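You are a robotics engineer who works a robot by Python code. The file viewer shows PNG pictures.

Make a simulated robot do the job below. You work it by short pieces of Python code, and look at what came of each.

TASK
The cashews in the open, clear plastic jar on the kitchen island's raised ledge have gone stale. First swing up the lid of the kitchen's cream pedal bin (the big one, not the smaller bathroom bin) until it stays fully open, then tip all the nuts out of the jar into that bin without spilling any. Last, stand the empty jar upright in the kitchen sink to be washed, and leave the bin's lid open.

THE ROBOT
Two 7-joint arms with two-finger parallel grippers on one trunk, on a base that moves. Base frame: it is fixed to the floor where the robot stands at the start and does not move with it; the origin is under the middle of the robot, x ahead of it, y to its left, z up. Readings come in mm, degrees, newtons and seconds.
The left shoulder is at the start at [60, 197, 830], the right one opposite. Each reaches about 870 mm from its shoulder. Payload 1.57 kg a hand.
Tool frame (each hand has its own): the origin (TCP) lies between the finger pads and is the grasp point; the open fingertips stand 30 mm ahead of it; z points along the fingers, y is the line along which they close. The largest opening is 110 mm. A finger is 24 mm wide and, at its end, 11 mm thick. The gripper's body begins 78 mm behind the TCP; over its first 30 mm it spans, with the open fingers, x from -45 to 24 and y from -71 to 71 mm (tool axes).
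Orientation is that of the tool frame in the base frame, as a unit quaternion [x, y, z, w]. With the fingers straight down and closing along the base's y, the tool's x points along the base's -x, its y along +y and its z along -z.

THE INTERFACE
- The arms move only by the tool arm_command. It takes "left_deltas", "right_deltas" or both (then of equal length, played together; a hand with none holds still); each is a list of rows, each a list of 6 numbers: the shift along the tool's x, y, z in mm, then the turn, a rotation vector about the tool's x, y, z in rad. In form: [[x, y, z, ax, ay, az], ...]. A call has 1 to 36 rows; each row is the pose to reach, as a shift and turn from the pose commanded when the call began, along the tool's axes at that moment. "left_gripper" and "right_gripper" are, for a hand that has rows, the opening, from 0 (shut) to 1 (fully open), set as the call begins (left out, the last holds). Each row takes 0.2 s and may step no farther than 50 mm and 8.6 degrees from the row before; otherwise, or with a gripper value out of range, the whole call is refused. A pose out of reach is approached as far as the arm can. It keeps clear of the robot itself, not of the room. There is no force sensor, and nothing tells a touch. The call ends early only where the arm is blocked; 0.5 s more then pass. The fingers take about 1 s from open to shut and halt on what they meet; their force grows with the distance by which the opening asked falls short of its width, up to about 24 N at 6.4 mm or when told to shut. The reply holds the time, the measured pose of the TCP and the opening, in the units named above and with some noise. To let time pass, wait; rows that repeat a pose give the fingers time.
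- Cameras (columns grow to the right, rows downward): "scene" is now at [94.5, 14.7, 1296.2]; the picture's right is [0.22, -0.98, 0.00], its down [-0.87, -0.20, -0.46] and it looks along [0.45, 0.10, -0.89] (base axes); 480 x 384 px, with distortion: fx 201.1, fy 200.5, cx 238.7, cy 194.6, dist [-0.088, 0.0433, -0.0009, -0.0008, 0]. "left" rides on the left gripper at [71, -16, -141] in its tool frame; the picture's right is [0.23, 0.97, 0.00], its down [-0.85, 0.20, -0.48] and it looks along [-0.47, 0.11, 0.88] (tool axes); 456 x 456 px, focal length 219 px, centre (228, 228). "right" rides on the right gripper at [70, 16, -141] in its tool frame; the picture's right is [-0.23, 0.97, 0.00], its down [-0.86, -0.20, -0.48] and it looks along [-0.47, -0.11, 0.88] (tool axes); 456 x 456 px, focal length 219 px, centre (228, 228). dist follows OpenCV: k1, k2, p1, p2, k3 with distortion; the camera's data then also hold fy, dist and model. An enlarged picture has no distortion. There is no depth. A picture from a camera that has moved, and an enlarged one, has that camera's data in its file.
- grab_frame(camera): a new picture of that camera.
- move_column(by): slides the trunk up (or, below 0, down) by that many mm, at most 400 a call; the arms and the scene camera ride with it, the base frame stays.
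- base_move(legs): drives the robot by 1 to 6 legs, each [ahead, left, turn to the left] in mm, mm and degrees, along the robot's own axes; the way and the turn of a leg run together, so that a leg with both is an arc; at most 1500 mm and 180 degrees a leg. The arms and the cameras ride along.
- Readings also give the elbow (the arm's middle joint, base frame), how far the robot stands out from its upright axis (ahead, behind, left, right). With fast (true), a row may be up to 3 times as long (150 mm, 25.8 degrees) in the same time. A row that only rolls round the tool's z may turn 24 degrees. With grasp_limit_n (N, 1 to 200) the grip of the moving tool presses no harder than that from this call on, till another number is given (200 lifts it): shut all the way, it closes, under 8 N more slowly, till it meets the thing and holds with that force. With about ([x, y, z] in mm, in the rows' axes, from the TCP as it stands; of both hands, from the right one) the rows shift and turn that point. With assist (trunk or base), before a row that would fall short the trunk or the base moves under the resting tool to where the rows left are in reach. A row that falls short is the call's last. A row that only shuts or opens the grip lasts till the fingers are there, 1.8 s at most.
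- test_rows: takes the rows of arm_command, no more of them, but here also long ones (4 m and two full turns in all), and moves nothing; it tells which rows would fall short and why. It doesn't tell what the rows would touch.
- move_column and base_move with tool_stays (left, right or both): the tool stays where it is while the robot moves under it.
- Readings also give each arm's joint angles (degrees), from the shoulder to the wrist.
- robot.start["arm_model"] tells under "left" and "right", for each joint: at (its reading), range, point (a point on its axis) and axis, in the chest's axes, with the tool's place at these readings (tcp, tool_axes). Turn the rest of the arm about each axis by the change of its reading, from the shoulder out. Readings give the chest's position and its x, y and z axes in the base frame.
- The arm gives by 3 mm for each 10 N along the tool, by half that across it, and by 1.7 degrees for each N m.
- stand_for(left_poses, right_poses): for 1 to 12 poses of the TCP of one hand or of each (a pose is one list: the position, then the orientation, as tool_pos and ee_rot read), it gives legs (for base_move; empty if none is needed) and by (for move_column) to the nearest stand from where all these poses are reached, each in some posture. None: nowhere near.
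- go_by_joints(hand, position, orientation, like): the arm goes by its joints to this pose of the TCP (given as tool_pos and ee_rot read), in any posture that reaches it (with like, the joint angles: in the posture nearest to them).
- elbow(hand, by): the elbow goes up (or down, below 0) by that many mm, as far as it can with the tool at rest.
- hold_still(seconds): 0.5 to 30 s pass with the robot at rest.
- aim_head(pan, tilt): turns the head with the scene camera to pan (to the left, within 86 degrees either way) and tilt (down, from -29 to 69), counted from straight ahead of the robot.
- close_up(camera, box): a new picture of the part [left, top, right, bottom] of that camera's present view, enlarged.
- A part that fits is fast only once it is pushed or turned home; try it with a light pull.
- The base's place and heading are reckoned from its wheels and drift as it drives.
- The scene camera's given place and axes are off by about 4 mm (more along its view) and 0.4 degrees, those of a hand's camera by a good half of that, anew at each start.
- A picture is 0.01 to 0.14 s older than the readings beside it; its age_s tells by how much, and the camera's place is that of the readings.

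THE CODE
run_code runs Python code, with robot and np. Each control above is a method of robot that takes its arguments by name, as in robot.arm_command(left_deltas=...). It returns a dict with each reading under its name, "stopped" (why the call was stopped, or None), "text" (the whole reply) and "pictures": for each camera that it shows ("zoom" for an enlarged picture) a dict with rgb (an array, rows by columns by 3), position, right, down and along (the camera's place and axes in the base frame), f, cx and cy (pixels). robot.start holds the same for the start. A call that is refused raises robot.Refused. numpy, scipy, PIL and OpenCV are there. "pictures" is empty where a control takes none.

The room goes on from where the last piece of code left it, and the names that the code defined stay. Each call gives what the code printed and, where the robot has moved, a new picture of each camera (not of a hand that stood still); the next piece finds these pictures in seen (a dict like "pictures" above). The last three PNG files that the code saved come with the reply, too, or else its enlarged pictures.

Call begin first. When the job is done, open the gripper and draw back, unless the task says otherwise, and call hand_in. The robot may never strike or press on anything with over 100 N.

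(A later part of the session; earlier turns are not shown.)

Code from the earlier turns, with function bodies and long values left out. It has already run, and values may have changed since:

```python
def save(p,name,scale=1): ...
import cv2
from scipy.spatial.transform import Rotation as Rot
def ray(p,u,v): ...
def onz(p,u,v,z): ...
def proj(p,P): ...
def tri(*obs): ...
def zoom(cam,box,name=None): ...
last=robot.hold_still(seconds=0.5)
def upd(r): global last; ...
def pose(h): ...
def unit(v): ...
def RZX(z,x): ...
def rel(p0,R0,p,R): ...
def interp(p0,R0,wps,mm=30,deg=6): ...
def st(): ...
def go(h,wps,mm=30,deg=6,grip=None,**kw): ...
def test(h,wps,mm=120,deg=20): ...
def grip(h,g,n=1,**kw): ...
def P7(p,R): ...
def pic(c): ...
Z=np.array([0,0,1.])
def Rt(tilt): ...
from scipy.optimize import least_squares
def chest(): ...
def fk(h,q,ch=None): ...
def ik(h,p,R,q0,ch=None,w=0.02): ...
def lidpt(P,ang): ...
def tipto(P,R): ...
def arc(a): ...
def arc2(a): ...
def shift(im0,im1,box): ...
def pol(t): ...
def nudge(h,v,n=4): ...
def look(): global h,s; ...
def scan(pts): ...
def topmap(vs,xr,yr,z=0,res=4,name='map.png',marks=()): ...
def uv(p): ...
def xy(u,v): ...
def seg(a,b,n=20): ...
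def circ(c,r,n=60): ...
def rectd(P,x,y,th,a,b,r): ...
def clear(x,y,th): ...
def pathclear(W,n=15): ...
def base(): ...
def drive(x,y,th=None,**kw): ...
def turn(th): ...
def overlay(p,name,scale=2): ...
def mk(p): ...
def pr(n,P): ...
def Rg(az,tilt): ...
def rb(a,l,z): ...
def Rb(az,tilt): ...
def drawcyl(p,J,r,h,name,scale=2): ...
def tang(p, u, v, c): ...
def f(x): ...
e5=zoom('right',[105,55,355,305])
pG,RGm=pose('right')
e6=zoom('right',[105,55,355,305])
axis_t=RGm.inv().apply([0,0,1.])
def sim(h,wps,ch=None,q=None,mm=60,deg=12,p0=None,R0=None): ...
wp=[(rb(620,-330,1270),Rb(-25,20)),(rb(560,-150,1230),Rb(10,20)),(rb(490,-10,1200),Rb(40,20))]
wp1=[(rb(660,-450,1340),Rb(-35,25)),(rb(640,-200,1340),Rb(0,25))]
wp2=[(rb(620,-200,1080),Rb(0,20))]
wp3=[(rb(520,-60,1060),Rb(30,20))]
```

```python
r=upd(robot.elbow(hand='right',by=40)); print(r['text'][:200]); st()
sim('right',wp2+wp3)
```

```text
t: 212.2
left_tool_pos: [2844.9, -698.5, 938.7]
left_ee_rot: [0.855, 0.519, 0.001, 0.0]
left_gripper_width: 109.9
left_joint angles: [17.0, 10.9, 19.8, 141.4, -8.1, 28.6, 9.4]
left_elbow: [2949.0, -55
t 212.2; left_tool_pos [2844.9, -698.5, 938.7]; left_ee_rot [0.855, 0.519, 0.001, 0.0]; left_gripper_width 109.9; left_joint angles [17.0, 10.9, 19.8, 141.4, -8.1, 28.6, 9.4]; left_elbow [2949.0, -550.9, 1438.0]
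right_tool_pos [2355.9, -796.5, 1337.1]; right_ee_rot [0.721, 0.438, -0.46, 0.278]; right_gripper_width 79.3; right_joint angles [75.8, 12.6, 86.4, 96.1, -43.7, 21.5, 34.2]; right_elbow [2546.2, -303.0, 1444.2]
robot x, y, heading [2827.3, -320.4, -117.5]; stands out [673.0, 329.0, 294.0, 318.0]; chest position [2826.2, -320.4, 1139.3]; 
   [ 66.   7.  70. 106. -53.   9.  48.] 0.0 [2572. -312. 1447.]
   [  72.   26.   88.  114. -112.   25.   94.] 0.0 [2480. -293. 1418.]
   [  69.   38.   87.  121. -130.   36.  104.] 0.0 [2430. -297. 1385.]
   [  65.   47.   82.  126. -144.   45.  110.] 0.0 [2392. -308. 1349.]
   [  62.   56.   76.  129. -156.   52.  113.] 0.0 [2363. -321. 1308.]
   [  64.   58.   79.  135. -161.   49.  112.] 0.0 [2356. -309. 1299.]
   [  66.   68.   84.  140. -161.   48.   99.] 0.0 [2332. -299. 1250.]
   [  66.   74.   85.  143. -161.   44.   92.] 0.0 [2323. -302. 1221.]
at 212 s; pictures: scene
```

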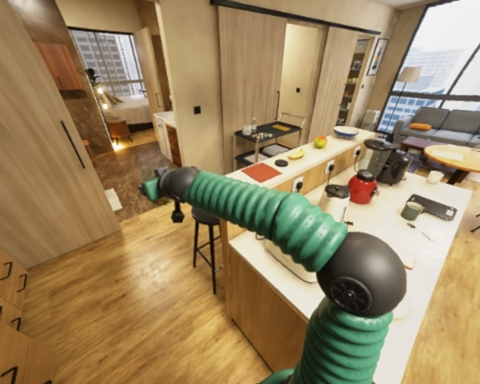

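```python
q0=np.array(last['right_joint angles'])
for tgt in [(rb(620,-200,1100),Rb(0,20)),(rb(640,-200,1300),Rb(0,20))]:
    q1,e=ik('right',*tgt,[0,15,0,125,0,-20,0]); print(np.round(q1),e)
    for t in np.linspace(0,1,7):
        p,R,_=fk('right',q0+(q1-q0)*t); print('  ',np.round(p),'tilt',round(np.degrees(np.arccos(R.apply(axis_t)[2]))))
```

```text
[  0.  19.  -0. 128.  -0. -37.   0.] 0.0031070939960546424
   [2356. -794. 1338.] tilt 4
   [2373. -813. 1284.] tilt 7
   [2386. -824. 1234.] tilt 8
   [2392. -826. 1188.] tilt 9
   [2391. -819. 1149.] tilt 8
   [2381. -803. 1118.] tilt 5
   [2364. -778. 1100.] tilt 0
[  5.   2.   4. 107.   2.   1.  -3.] 0.03296832022909666
   [2356. -794. 1338.] tilt 4
   [2365. -804. 1308.] tilt 7
   [2370. -810. 1288.] tilt 7
   [2372. -812. 1279.] tilt 7
   [2371. -810. 1279.] tilt 5
   [2365. -805. 1287.] tilt 3
   [2354. -796. 1300.] tilt 0
at 212 s; pictures: none, as the robot has not moved
```

```python
p,R=rb(620,-200,1100),Rb(0,20)
r=upd(robot.go_by_joints(hand='right',position=[float(x) for x in p],orientation=[float(x) for x in R.as_quat()],like=[0,19,0,128,0,-37,0])); st()
wp=[(rb(540,-90,1060),Rb(22,20))]
sim('right',wp); test('right',wp,mm=30)
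```

```text
t 215.0; left_tool_pos [2844.5, -698.5, 938.7]; left_ee_rot [0.855, 0.519, 0.002, 0.0]; left_gripper_width 109.9; left_joint angles [17.0, 11.0, 19.8, 141.5, -8.2, 28.5, 9.5]; left_elbow [2949.0, -550.9, 1438.0]
right_tool_pos [2363.7, -777.7, 1100.2]; right_ee_rot [0.701, 0.425, -0.49, 0.296]; right_gripper_width 79.3; right_joint angles [1.5, 18.1, 1.2, 128.6, -0.1, -36.6, -0.4]; right_elbow [2562.3, -396.6, 1424.2]
robot x, y, heading [2827.3, -320.4, -117.5]; stands out [653.0, 329.0, 294.0, 301.0]; chest position [2827.3, -321.6, 1140.3]; 
   [  2.  18.   4. 134.  -8. -42.   3.] 0.0 [2562. -396. 1426.]
   [  3.  18.   5. 138. -15. -47.   4.] 0.0 [2563. -396. 1426.]
   [  2.  19.   7. 142. -20. -51.   5.] 0.0 [2562. -402. 1423.]
5 rows: every row is in reach
at 215 s; pictures: scene, right
```

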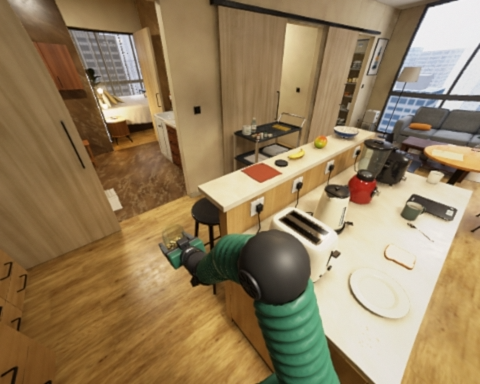

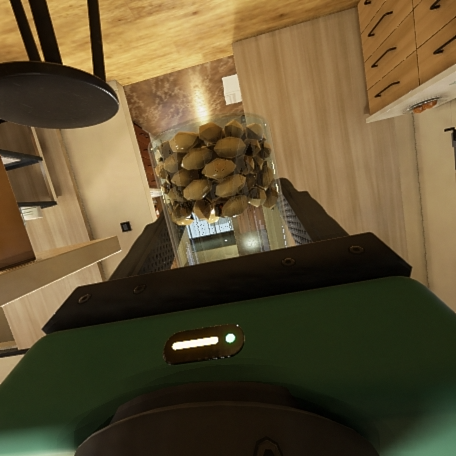

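```python
go('right',[(rb(570,-140,1100),Rb(12,20))],mm=20)
drive(3061,67); drive(2990,330,154)
upd(robot.aim_head(pan=0,tilt=40))
v5=pic('scene'); save(v5,'o.png',2)
```

```text
right at [2438.8 -762.1 1101.3] err 1.9 mm 0.3 deg w 79.3
base [3057.    59.8 -117.4]
base [2988.7  331.7  152.6]
at 227 s; pictures: scene, right, left, o.png
```

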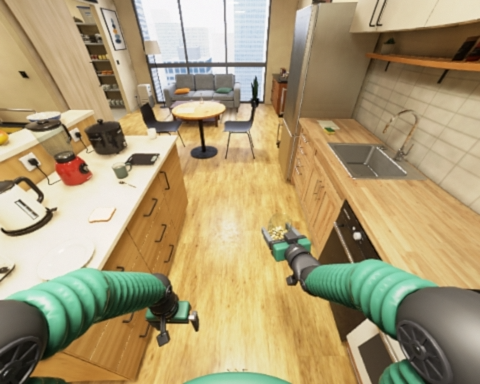

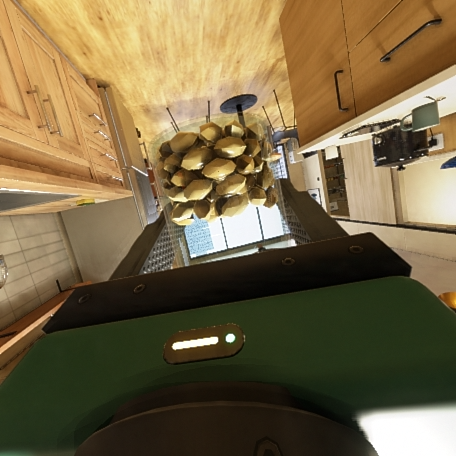

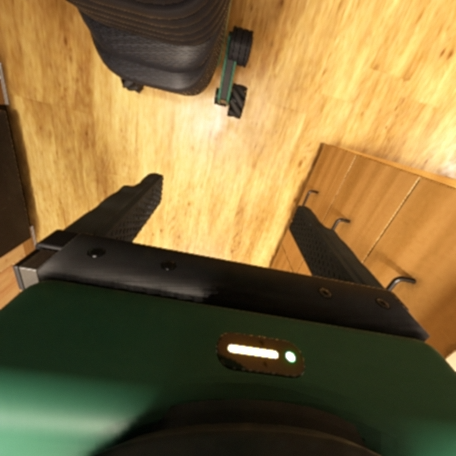

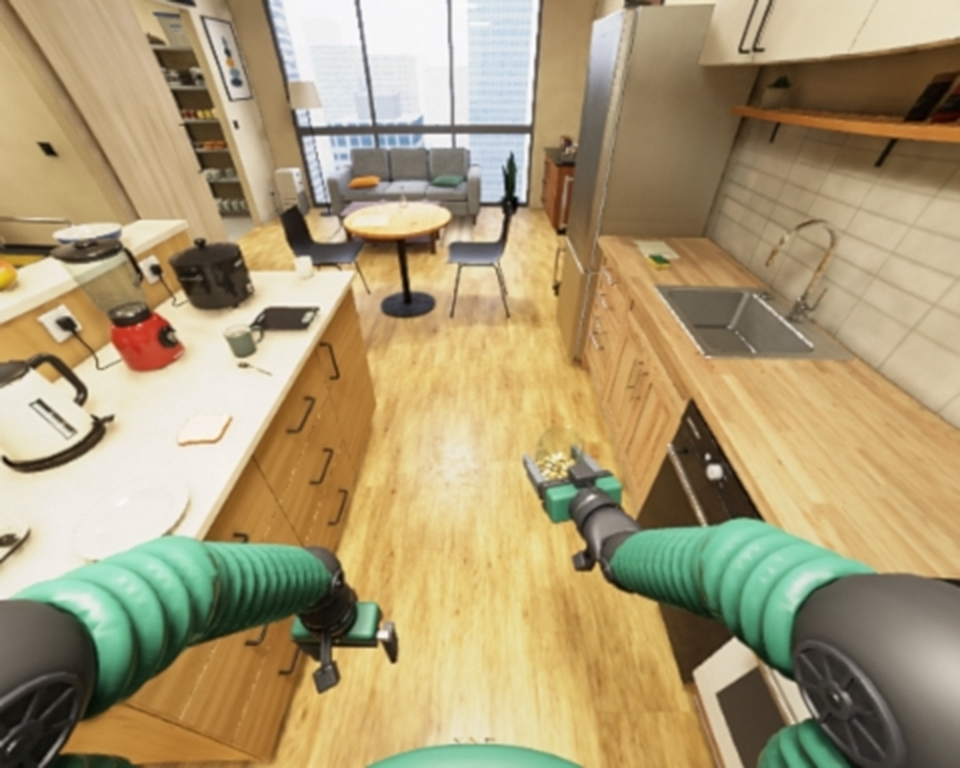

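```python
TF=np.zeros(3) # map -> odom
def m2o(P,tf=None):
    tf=TF if tf is None else tf; P=np.array(P,float); c,s=np.cos(np.radians(tf[2])),np.sin(np.radians(tf[2])); Q=P.copy()
    Q[...,0]=c*P[...,0]-s*P[...,1]+tf[0]; Q[...,1]=s*P[...,0]+c*P[...,1]+tf[1]; return Q
def mapbase():
    b=base(); c,s=np.cos(np.radians(TF[2])),np.sin(np.radians(TF[2])); D=b[:2]-TF[:2]
    return np.array([c*D[0]+s*D[1],-s*D[0]+c*D[1],(b[2]-TF[2]+180)%360-180])
def localize(obs):
    global TF
    s_=least_squares(lambda tf:np.concatenate([proj(p,m2o(P,tf))[0]-q for p,P,q in obs]),TF,x_scale=[10,10,1]); TF=s_.x
    print('TF',TF,'res',np.round(s_.fun,1),'base in map',mapbase())
def mdrive(x,y,th=None):
    q=m2o([x,y]); drive(q[0],q[1],None if th is None else th+TF[2])
def overlay(p,name,scale=2):
    im=cv2.resize(p['rgb'],None,fx=scale,fy=scale,interpolation=cv2.INTER_CUBIC)
    for P,z in [(circ((463,85),120),348),(circ((463,85),122),0),(circ((-215,1135),240),0),(circ((-215,1120),402),750),(np.array([[-360,255],[-166,683],[140,1390],[320,1800],[776,-81]]),0)]:
        Q=m2o(np.c_[P,np.full(len(P),z)]); Q=Q[(Q-p['position'])@p['along']>100]
        if len(Q):
            for u_,v_ in proj(p,Q): 
                if abs(u_)<2000 and abs(v_)<2000: cv2.circle(im,(int((u_+.5)*scale),int((v_+.5)*scale)),2,(0,255,255),-1)
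    save(im,name)
localize([(v5,[-215,1135,10],(203.7,151.5)),(v5,[1081,616,900],(177,135)),(v5,[140,1390,0],(225.5,158)),(v5,[320,1800,0],(254,158)),(v5,[-166,683,0],(184.5,146)),(v5,[2236,1506,900],(351.5,178))])
mdrive(*xy(1700,1570)); mdrive(*xy(500,1570))
upd(robot.aim_head(pan=35,tilt=45))
v6=pic('scene'); overlay(v6,'o.png')
```

```text
TF [-61.294 190.547  -4.858] res [ 2.5 -2.1  2.2 -2.2  1.5 -1.7  0.3 -1.4 -3.8 10.2 -1.7  0.9] base in map [3027.08   398.962  157.458]
base [2169.1  749.9  152. ]
base [1131.9 1331.8  151.2]
at 240 s; pictures: scene, right, left, o.png
```

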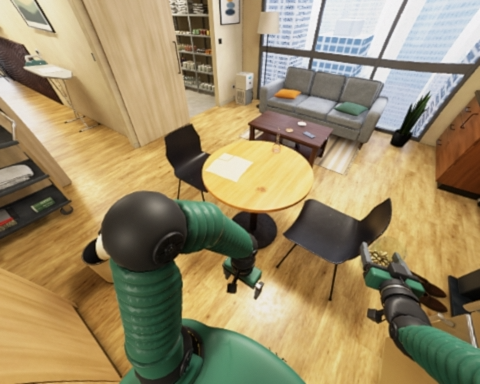

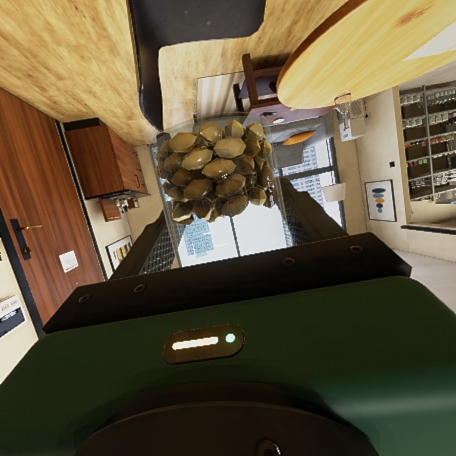

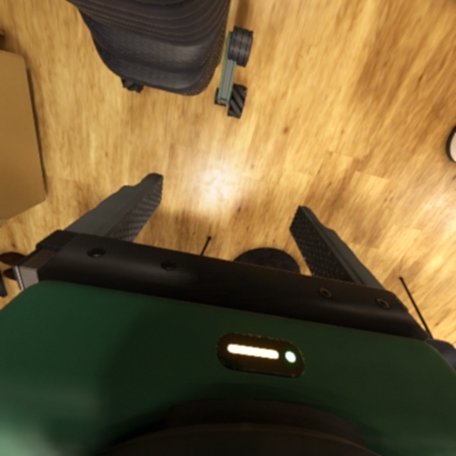

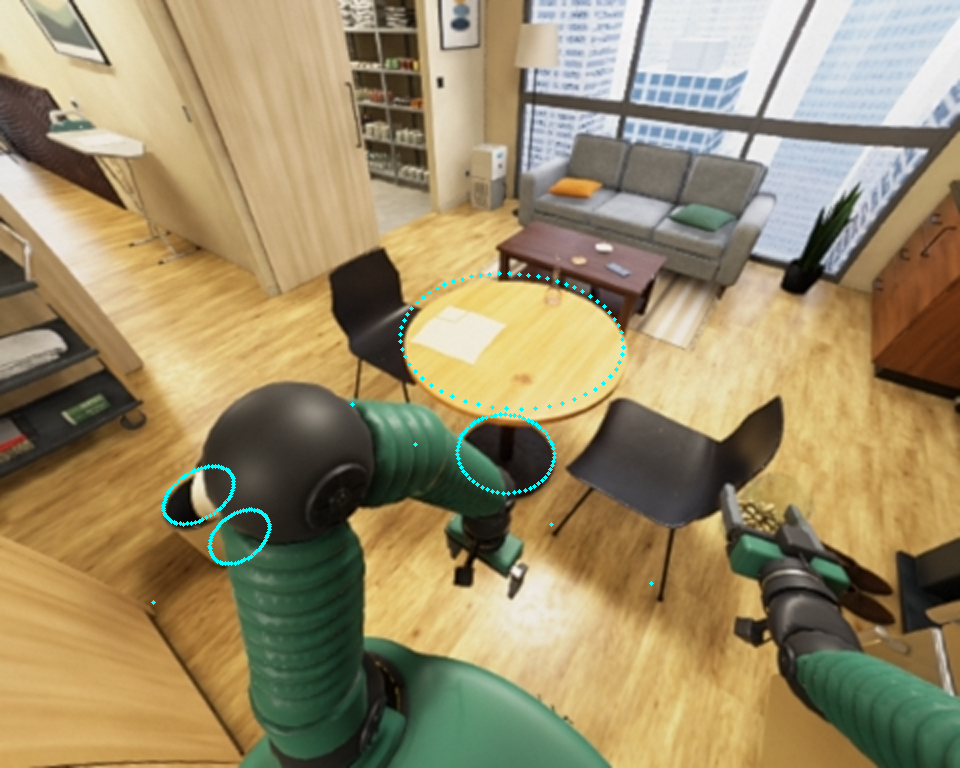

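```python
localize([(v6,[140,1390,0],(277,267)),(v6,[320,1800,0],(330.5,300)),(v6,[-215,1135,10],(253,229.5))])
mdrive(650,1000,-123)
upd(robot.aim_head(pan=0,tilt=50))
v7=pic('scene'); overlay(v7,'o.png')
```

```text
TF [  8.101 208.316  -4.406] res [ 0.7  1.6 -1.2 -1.   0.7 -0.1] base in map [1034.16  1206.598  155.606]
base [ 732.7 1154.4 -126.5]
at 247 s; pictures: scene, right, left, o.png
```

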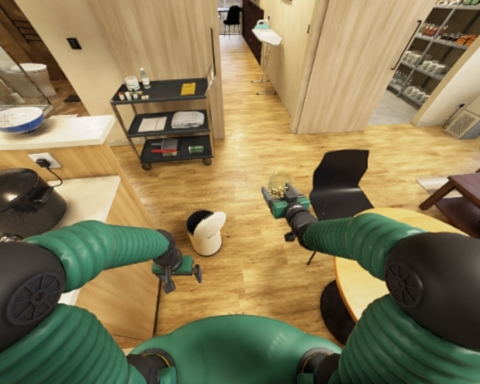

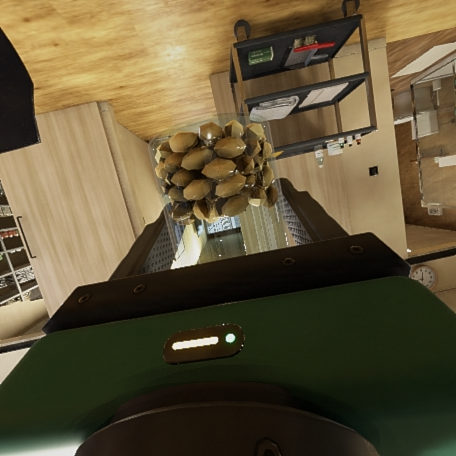

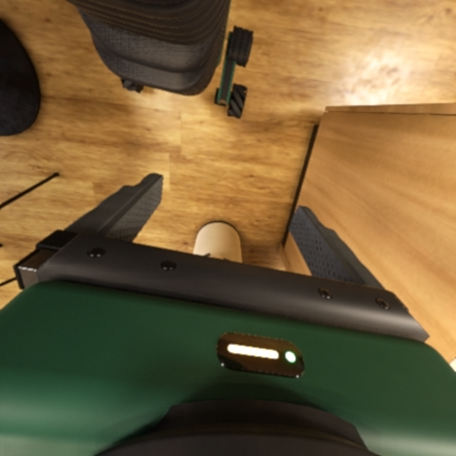

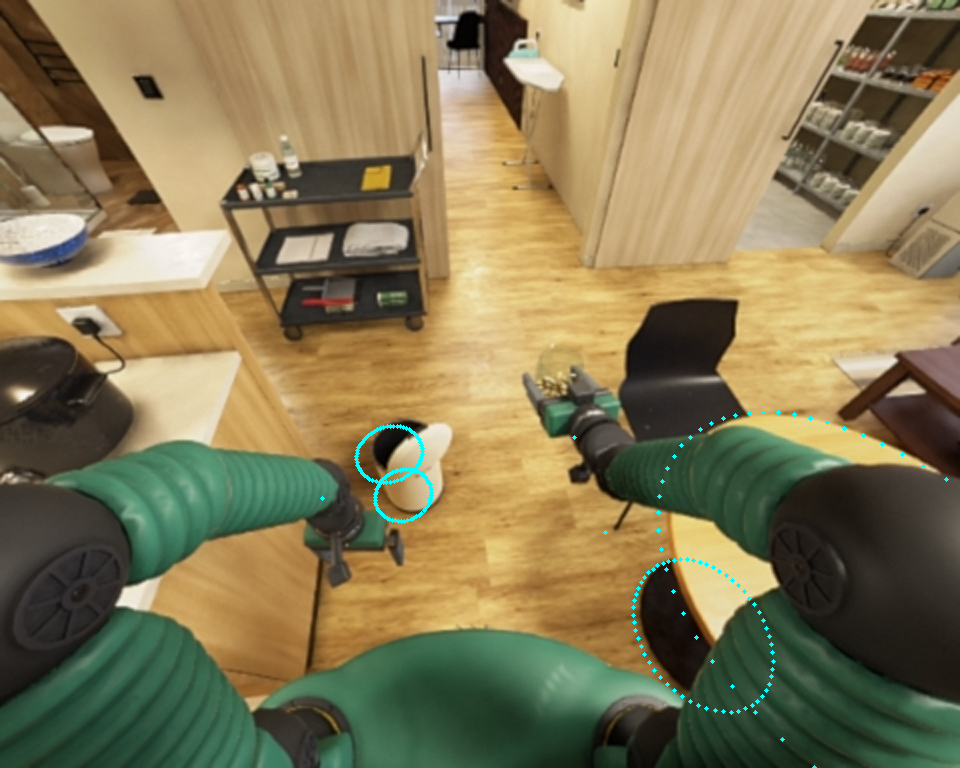

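```python
ll=seen['left']
# nearest point of the bin's foot, chair foot, cart wheels
bn=np.array([463,85.])+122*unit(np.array([650-463,1000-85.]))
localize([(v7,[-166,683,0],(308,264)),(v7,[bn[0],bn[1],0],(206,255.5)),(v7,[22,-853,30],(207,161.5)),(v7,[683,-1153,30],(146,166)),(ll,[-166,683,0],(57,174))])
overlay(v7,'o.png')
mdrive(257,601,-123)
overlay(pic('left'),'o2.png'); v8=pic('scene'); overlay(v8,'o3.png')
```

```text
TF [-54.756 216.343  -5.802] res [-0.9 -0.6  4.5 -0.5  0.2  0.8  0.1  1.2  2.2 -0.7] base in map [ 688.598 1012.853 -120.798]
base [ 260.7  779.9 -129.1]
at 252 s; pictures: scene, right, left, o.png, o2.png, o3.png
```

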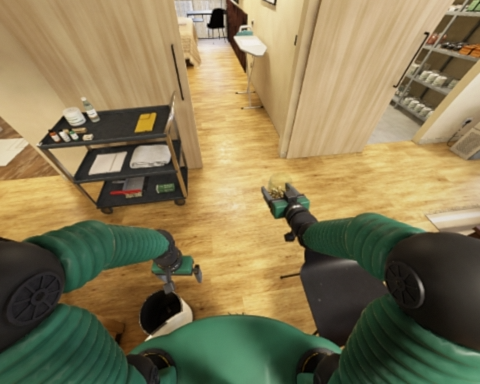

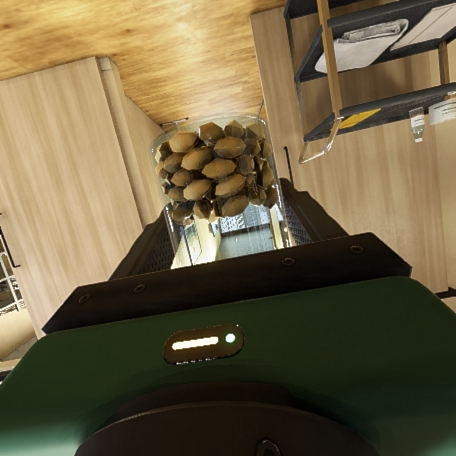

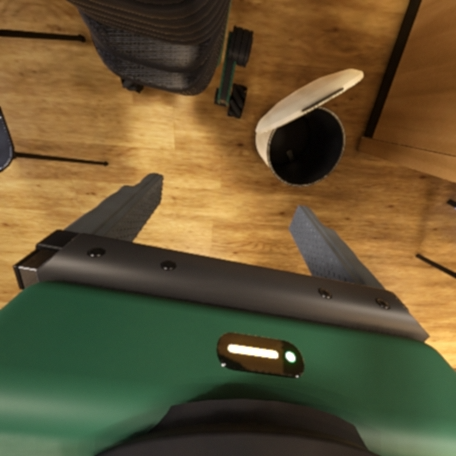

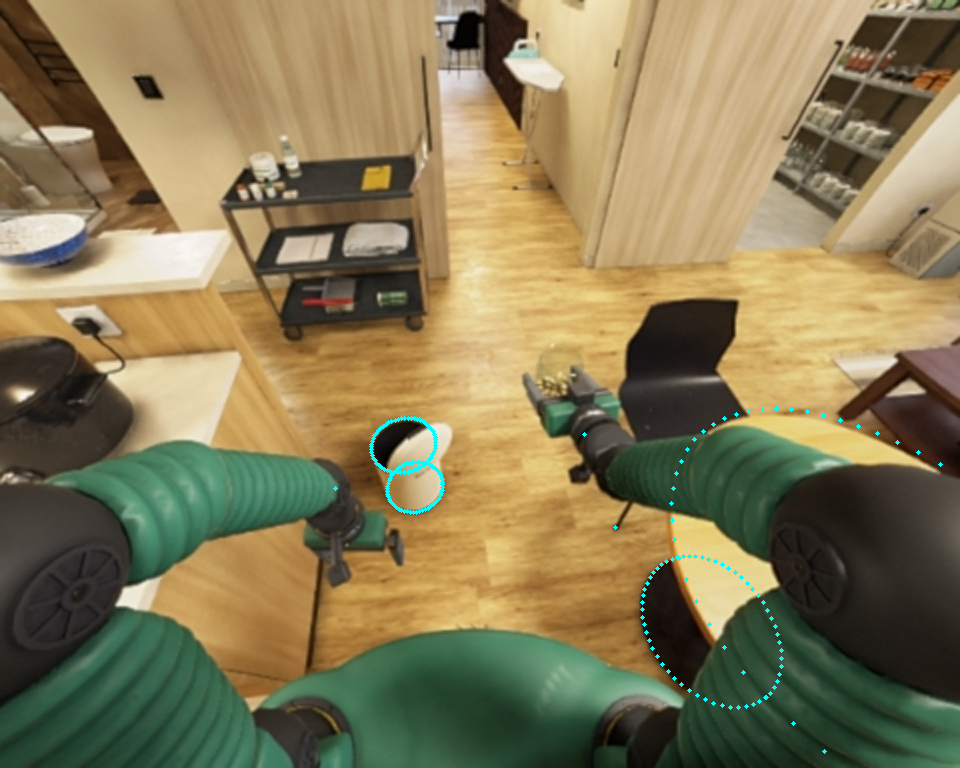

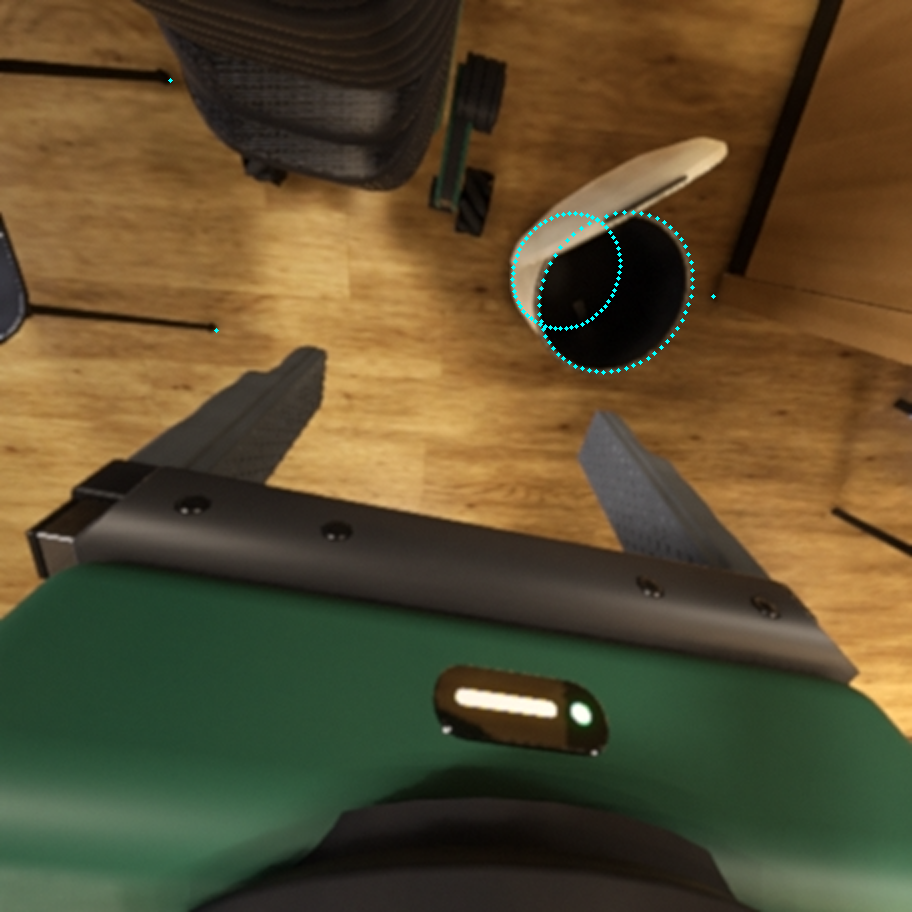

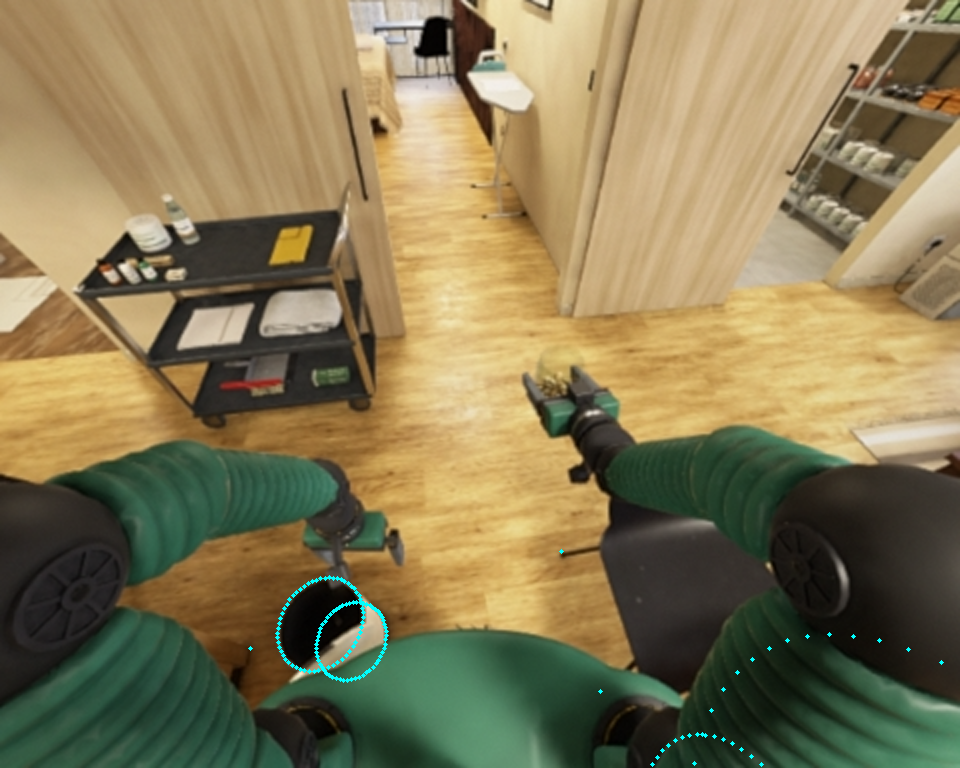

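```python
mdrive(54,302,-118)
if not last['stopped']: mdrive(-86,50)
if not last['stopped']: mdrive(-160,-290)
if not last['stopped']:
    r=upd(robot.base_move(legs=[[0,0,-100],[0,0,-97]])); print(mapbase())
upd(robot.aim_head(pan=0,tilt=55))
v9=pic('scene'); overlay(v9,'o.png')
```

```text
base [  33.   510.3 -123.5]
base [-134.6  277.2 -123.6]
base [-247.1  -61.9 -123.8]
[-161.504 -294.477   42.202]
at 270 s; pictures: scene, right, left, o.png
```

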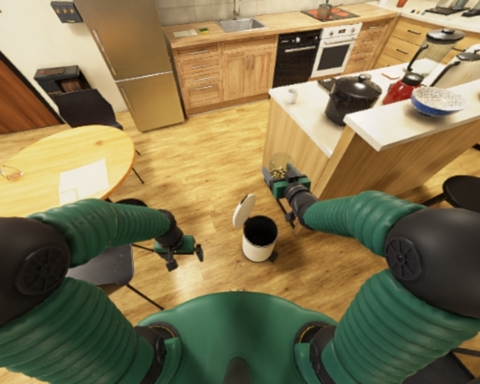

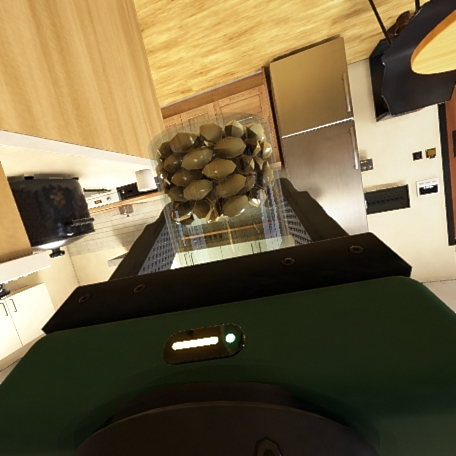

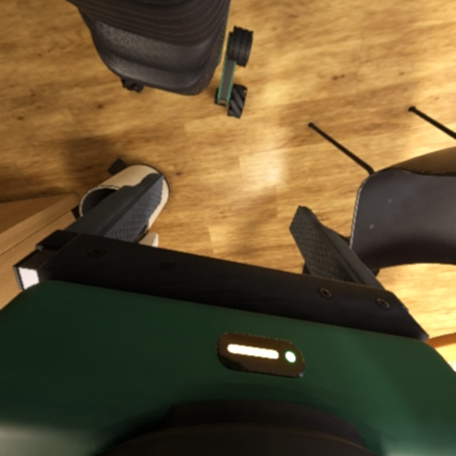

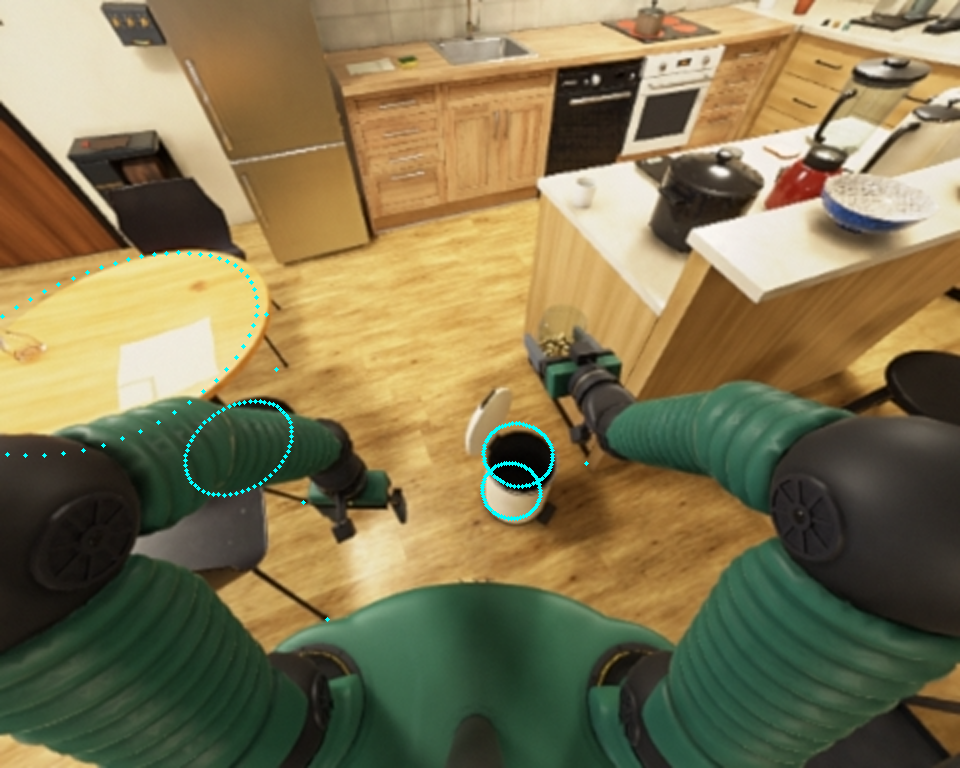

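```python
B=m2o([463,85,348.])
go('left',[(rb(330,220,1200),Rb(0,90))],mm=40)
upd(robot.move_column(by=-400))
pl=rb(400,190,760); Rl=RZX(B-pl,[0,0,-1])
test('left',[(pl,Rl)]); go('left',[(pl,Rl)],mm=35)
upd(robot.aim_head(pan=-10,tilt=52)); st()
v10=pic('scene'); l10=pic('left')
c=proj(v10,B)[0]; k1=zoom('scene',[int(c[0]-50),int(c[1]-40),int(c[0]+50),int(c[1]+40)],'k1.png')
c=proj(l10,B)[0]; k2=zoom('left',[int(c[0]-65),int(c[1]-65),int(c[0]+65),int(c[1]+65)],'k2.png')
```

```text
left at [-114.1  312.7 1199.1] err 3.4 mm 0.2 deg w 109.9
4 rows: left hand would fall short: row 1, 2, 3, 4 (row 1: joint 2 at its end (1 is at the shoulder); short by 2.0 mm and 3.0 degrees; another posture of the arm reaches the last pose; with assist the robot looks for a place from which the rows are in reach)
short: err 70.17459034989383 52.825686028152475 t: 278.7
left_tool_pos: [-98.0, 316.6, 790.0]
left_ee_rot: [-0.24, 0.967, -0.009, 0.081]
left_gripper_width: 109.9
left_joint angles: [15.2, -17.7, 5.1, 117.2, 7.7, 73.1, -20.8]
left_elbow: [-350.0, 83.6, 1046.6]
left hand out of reach, approached as far as the arm can: row 3 (row 3: joint 2 at its end (1 is at the shoulder); short by 6.0 mm and 5.0 degrees)
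right_tool_pos: [296.9, 164.3, 701.1]
r
t 279.9; left_tool_pos [-98.1, 316.5, 789.9]; left_ee_rot [-0.24, 0.967, -0.008, 0.081]; left_gripper_width 109.9; left_joint angles [15.3, -17.7, 5.1, 117.3, 7.7, 73.1, -20.7]; left_elbow [-350.0, 83.6, 1046.6]
right_tool_pos [297.0, 164.3, 701.0]; right_ee_rot [-0.337, 0.747, 0.237, 0.522]; right_gripper_width 79.3; right_joint angles [3.6, 12.6, 5.6, 137.6, -14.2, -40.5, 6.4]; right_elbow [2.7, -126.1, 1036.2]
robot x, y, heading [-245.2, -60.3, 36.4]; stands out [613.0, 324.0, 308.0, 299.0]; chest position [-245.1, -61.8, 740.3];
at 280 s; pictures: scene, right, left, k1.png, k2.png
```

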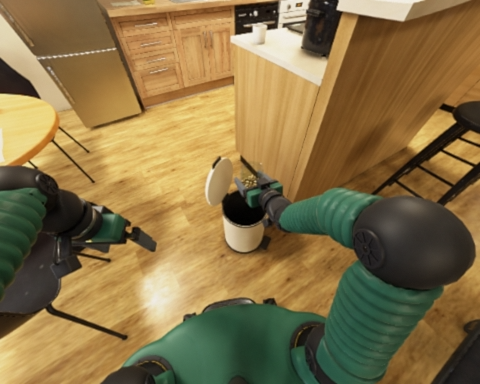

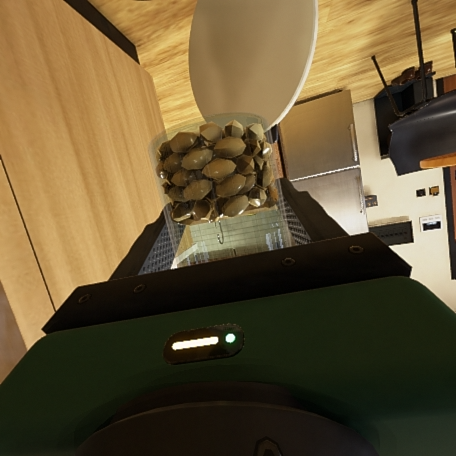

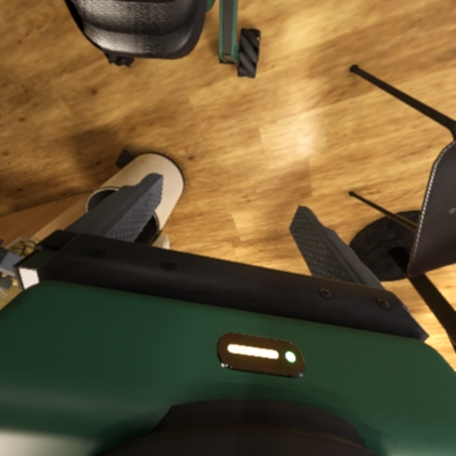

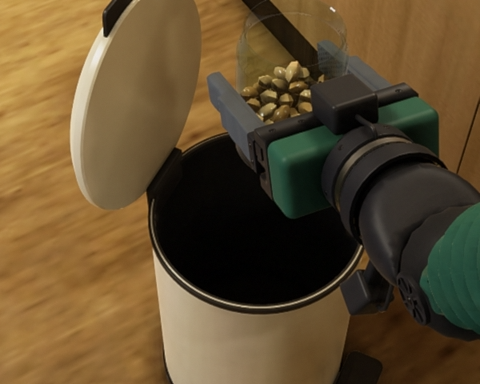

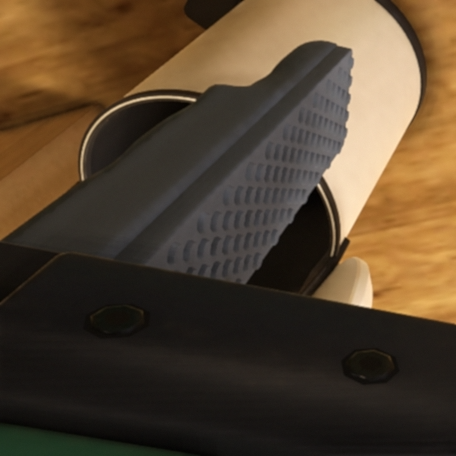

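```python
pl=rb(500,150,720); Rl=RZX(B-pl,rb(-1,0.5,0)-rb(0,0,0))
wp=[(rb(460,230,790),pose('left')[1]),(pl,Rl)]
r=test('left',wp,mm=40,deg=8)
if 'every row' in r['text']: go('left',wp,mm=35)
l10=pic('left'); st()
c=proj(l10,B)[0]; k2=zoom('left',[int(c[0]-75),int(c[1]-75),int(c[0]+75),int(c[1]+75)],'k2.png')
```

```text
8 rows: every row is in reach
left at [ 68.2 356.1 721.1] err 1.5 mm 0.2 deg w 109.9
t 283.1; left_tool_pos [68.2, 356.1, 721.1]; left_ee_rot [-0.147, 0.915, -0.161, 0.339]; left_gripper_width 109.9; left_joint angles [20.6, 7.2, 6.7, 117.6, 54.9, 50.1, -67.4]; left_elbow [-272.7, 193.6, 1045.0]
right_tool_pos [296.9, 164.6, 700.6]; right_ee_rot [-0.337, 0.747, 0.237, 0.522]; right_gripper_width 79.3; right_joint angles [3.6, 12.6, 5.6, 137.6, -14.1, -40.6, 6.3]; right_elbow [2.7, -126.1, 1036.2]
robot x, y, heading [-245.2, -60.3, 36.4]; stands out [613.0, 324.0, 346.0, 299.0]; chest position [-244.9, -61.4, 740.3];
at 283 s; pictures: scene, left, k2.png
```

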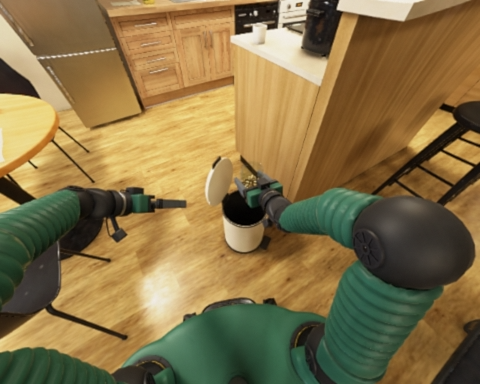

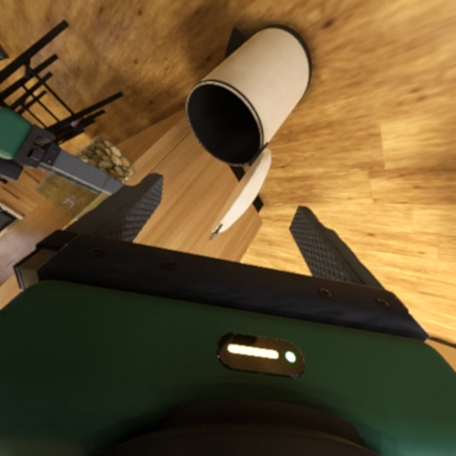

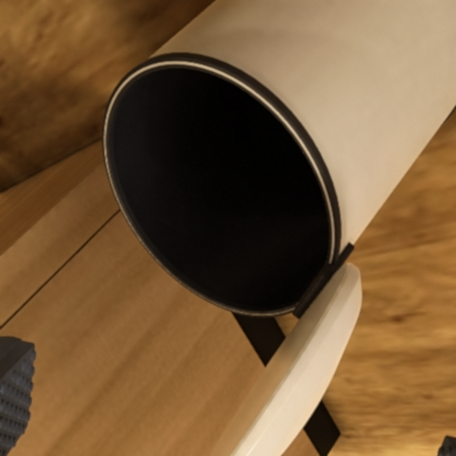

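```python
rim=[(k2,u,v) for u,v in [(106,140),(125,82),(180,64),(240,84),(300,140),(331,205),(332,250),(250,312),(190,287),(130,222)]]+[(k1,u,v) for u,v in [(151,222),(170,272),(215,300),(260,307),(310,298),(345,275),(200,144)]]
s_=least_squares(lambda x:[np.linalg.norm(onz(p,u,v,x[2])[:2]-x[:2])-x[3] for p,u,v in rim],list(B)+[115]); print(s_.x,np.round(s_.fun,1),B)
Bc=s_.x[:3].copy(); Br=s_.x[3]
hn=tri((k2,351,246),(k1,149,192))[0]; hf=tri((k2,297,315),(k1,178,149))[0]; print('hinge',hn,hf)
nl=unit(((hn+hf)/2-Bc)*[1,1,0]); print('lid dir az',np.degrees(np.arctan2(nl[1],nl[0])))
AZ=40
fw=np.array([np.cos(np.radians(AZ)),np.sin(np.radians(AZ)),0]); lf=np.array([-fw[1],fw[0],0])
def jarpose(roll,tilt):
    return Rg(AZ,tilt)*Rot.from_rotvec([0,0,-np.radians(roll)])
for roll,tilt in [(0,20),(60,15),(90,10),(120,5),(150,0),(165,0)]:
    R=jarpose(roll,tilt); a=R.apply(axis_t); print(roll,tilt,'jar tilt',round(np.degrees(np.arccos(a[2]))),'fw',round(a@fw,2),'lf',round(a@lf,2))
```

```text
[402.977 230.525 345.17  119.41 ] [-2.3 -2.8 -5.2 -4.9 -2.5  0.5  0.2  2.   1.3  0.4 -0.   4.6  3.3  2.3
  3.4  3.9 -4.2] [414.465 254.105 348.   ]
hinge [380.858 357.451 314.017] [435.494 349.857 355.404]
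lid dir az 87.58195036158536
0 20 jar tilt 0 fw -0.01 lf 0.0
60 15 jar tilt 57 fw -0.22 lf 0.81
90 10 jar tilt 87 fw -0.34 lf 0.94
120 5 jar tilt 116 fw -0.39 lf 0.81
150 0 jar tilt 144 fw -0.35 lf 0.47
165 0 jar tilt 155 fw -0.35 lf 0.24
at 283 s; pictures: none, as the robot has not moved
```

```python
Bc=np.array([403,232,347.])
def pour(roll):
    tilt=np.interp(roll,[0,60,90,120,150,170],[20,15,10,5,0,-3]); R=jarpose(roll,tilt)
    ofw=np.interp(roll,[0,60,90,120,150,170],[15,22,28,24,14,12]); olf=np.interp(roll,[0,60,90,120,150,170],[-55,-72,-78,-55,-20,-8])
    z=np.interp(roll,[0,60,90,120,150,170],[465,452,448,452,450,450])
    return (np.r_[(Bc+fw*ofw+lf*olf)[:2],z],R)
p0_,R0_=pour(0)
wp=[(p0_+Z*200-fw*30,R0_),(p0_,R0_)]
r=test('right',wp+[pour(a) for a in range(10,171,10)],mm=45,deg=12)
sim('right',wp+[pour(a) for a in (60,120,170)],mm=200,deg=60)
if 'every row' in r['text']: go('right',wp,mm=20); st()
def views2(name='o.png'):
    global sA,sB
    c=proj(v10,Bc+Z*60)[0]; sA=zoom('scene',[int(c[0]-50),int(c[1]-40),int(c[0]+50),int(c[1]+40)])
    c=proj(l10,Bc+Z*50)[0]; sB=zoom('left',[int(c[0]-75),int(c[1]-75),int(c[0]+75),int(c[1]+75)])
    im=np.hstack([np.pad(sA['rgb'],((0,72),(0,0),(0,0))),sB['rgb']])
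    if name: save(im,name,1.5)
    return im
views2()
```

```text
26 rows: every row is in reach
   [  5.  32.   2. 114. -10. -36.   5.] 0.0 [ 85. -81. 985.]
   [  4.  49.   1. 108.  -8. -47.   3.] 0.0 [136. -45. 918.]
   [  3.  67.   1.  96.  -7. -52.   2.] 0.0 [170. -21. 832.]
   [ -5.  70. -10.  93.  -5. -56. -19.] 0.0 [153.  11. 814.]
   [-12.  75. -21.  91.  -3. -60. -38.] 0.0 [136.  36. 787.]
   [-20.  82. -30.  89.   8. -65. -62.] 0.0 [105.  67. 754.]
   [-27.  90. -38.  86.  16. -68. -85.] 0.0 [ 78.  83. 715.]
   [ -40.  100.  -45.   84.   37.  -69. -131.] 0.0 [ 15. 101. 660.]
right at [450.8 200.3 464.2] err 1.5 mm 0.4 deg w 79.3
t 287.7; left_tool_pos [68.3, 355.9, 721.2]; left_ee_rot [-0.147, 0.915, -0.161, 0.339]; left_gripper_width 109.9; left_joint angles [20.6, 7.0, 6.6, 117.7, 54.9, 50.1, -67.4]; left_elbow [-271.5, 192.2, 1044.9]
right_tool_pos [450.8, 200.3, 464.2]; right_ee_rot [-0.277, 0.77, 0.198, 0.539]; right_gripper_width 79.3; right_joint angles [3.5, 66.3, 1.0, 95.9, -7.3, -52.4, 1.7]; right_elbow [171.6, -22.7, 832.6]
robot x, y, heading [-245.2, -60.3, 36.5]; stands out [751.0, 324.0, 346.0, 299.0]; chest position [-244.3, -61.3, 741.0];
at 288 s; pictures: scene, right, o.png
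```

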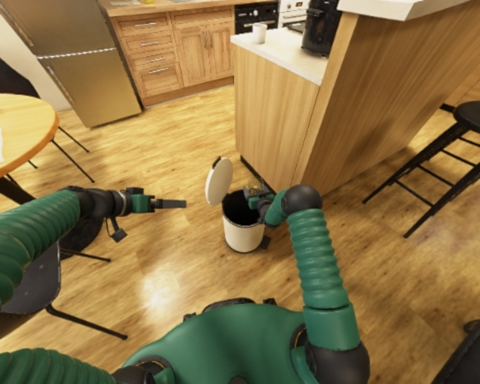

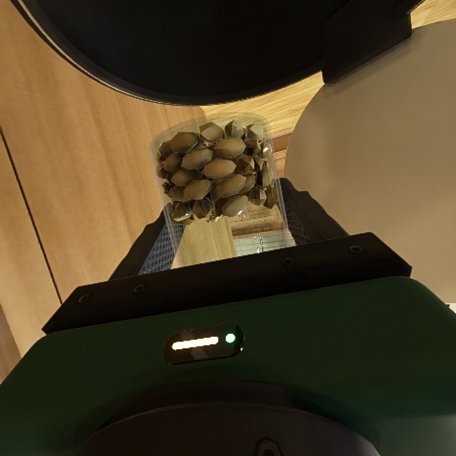

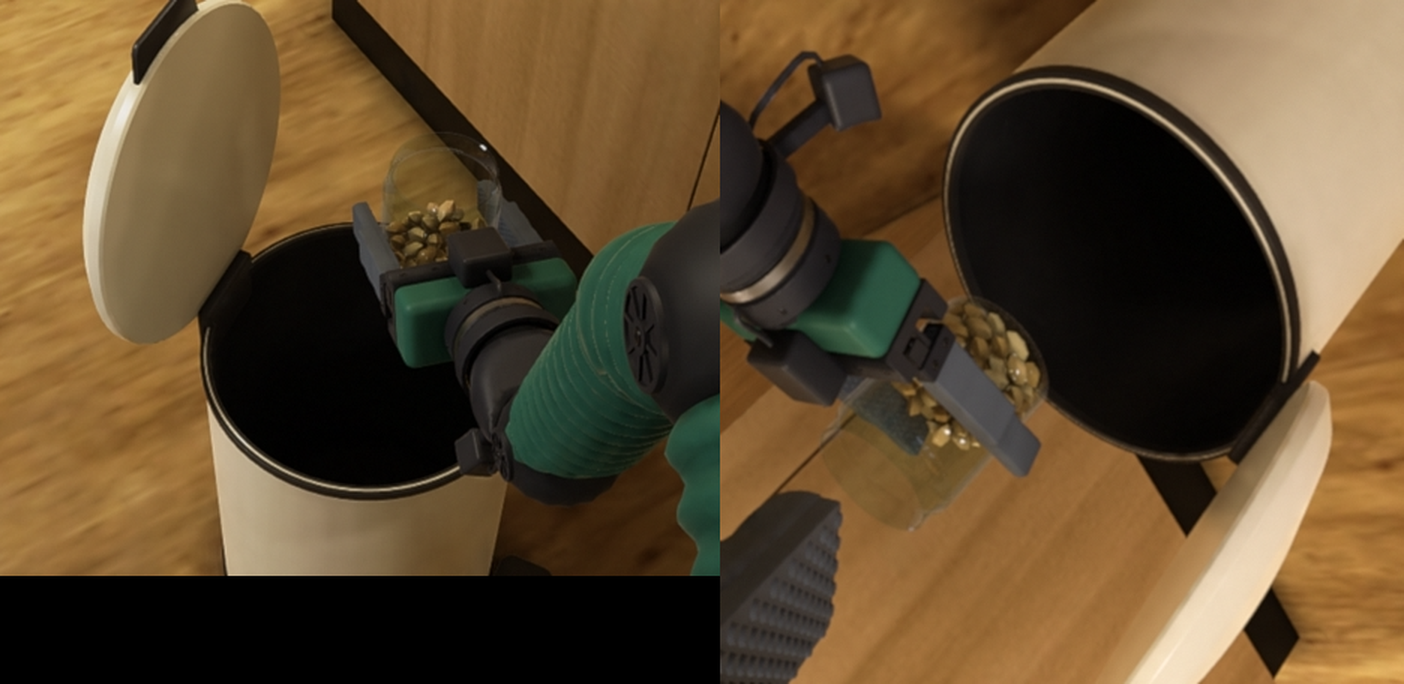

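```python
rr=seen['right']
rim2=[(rr,u,v) for u,v in [(14,3),(45,42),(90,75),(140,96),(200,103),(260,94),(315,74)]]
print([round(np.linalg.norm(onz(p,u,v,347)[:2]-Bc[:2])) for p,u,v in rim2])
s_=least_squares(lambda x:[np.linalg.norm(onz(p,u,v,x[2])[:2]-x[:2])-x[3] for p,u,v in rim+rim2],list(Bc)+[115]); print(s_.x)
go('right',[pour(a) for a in range(4,66,4)],mm=20)
views2(); st()
```

```text
[125, 126, 123, 120, 115, 113, 115]
[404.422 229.626 344.652 120.355]
right at [468.5 190.1 451.6] err 1.5 mm 0.6 deg w 79.3
t 291.3; left_tool_pos [68.2, 356.0, 721.2]; left_ee_rot [-0.147, 0.915, -0.161, 0.339]; left_gripper_width 109.9; left_joint angles [20.6, 7.0, 6.6, 117.7, 54.9, 50.1, -67.4]; left_elbow [-271.5, 192.2, 1044.9]
right_tool_pos [468.5, 190.1, 451.6]; right_ee_rot [0.624, -0.487, 0.131, -0.597]; right_gripper_width 79.3; right_joint angles [-12.6, 75.6, -22.3, 91.2, -2.3, -60.9, -41.4]; right_elbow [130.3, 40.0, 786.2]
robot x, y, heading [-245.2, -60.3, 36.4]; stands out [766.0, 324.0, 346.0, 312.0]; chest position [-244.4, -61.2, 741.0];
at 292 s; pictures: scene, right, o.png
```

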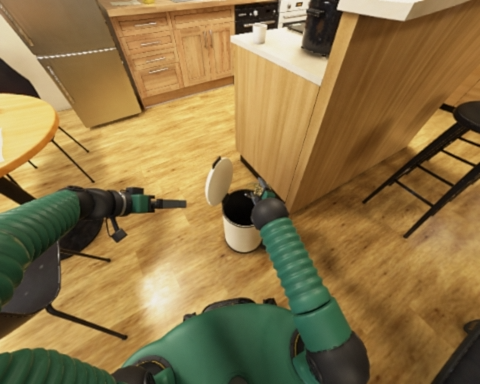

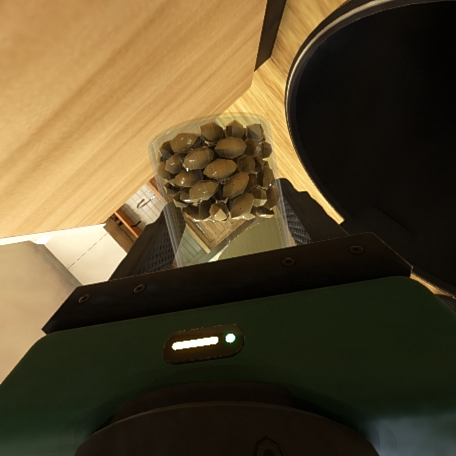

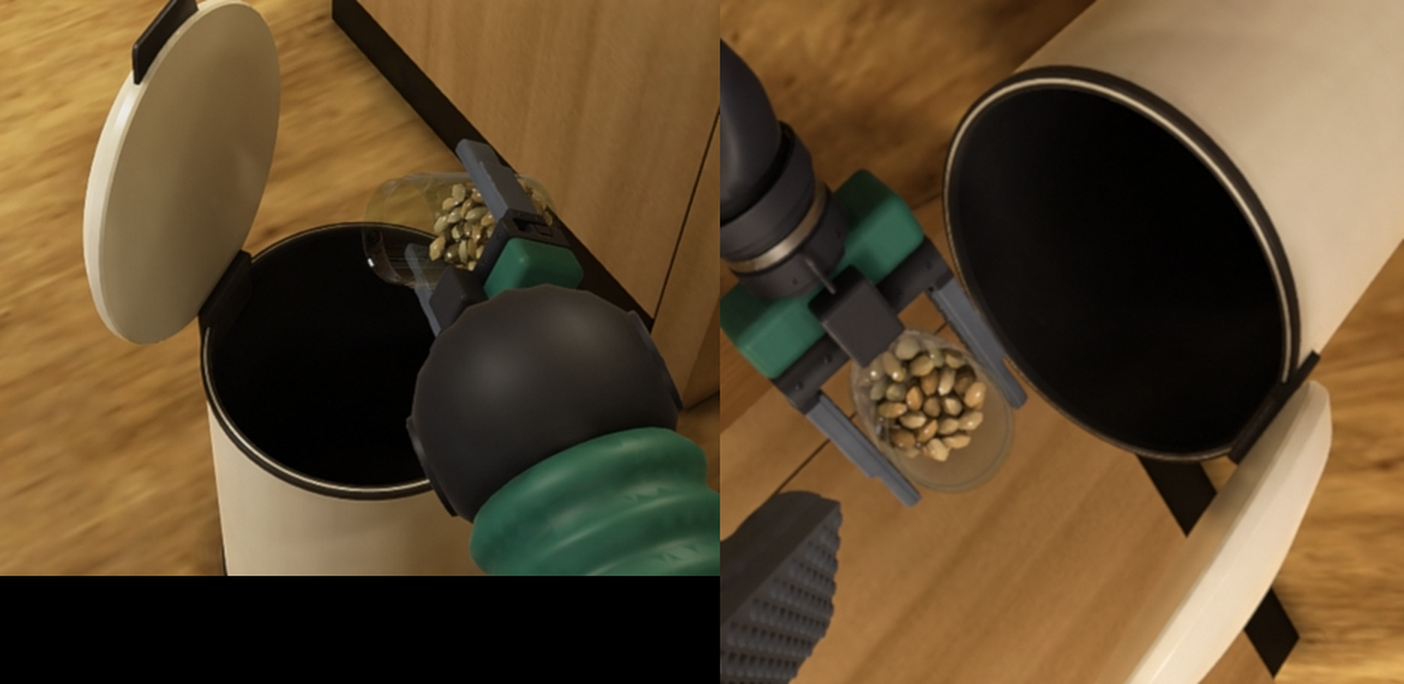

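```python
p,R=pose('right'); m=p+R.apply(axis_t)*63; print('mouth',m,m-Bc,proj(sA,m)*1.5,proj(sB,m)*1.5+[720,0])
go('right',[pour(a) for a in np.arange(65,100.1,1)],mm=20)
upd(robot.hold_still(seconds=1)); views2()
```

```text
mouth [423.033 221.637 481.719] [ 20.033 -10.363 134.719] [[394.874 211.777]] [[958.583 442.786]]
right at [468.6 195.1 450.2] err 0.9 mm 0.5 deg w 79.3
at 300 s; pictures: scene, right, o.png
```

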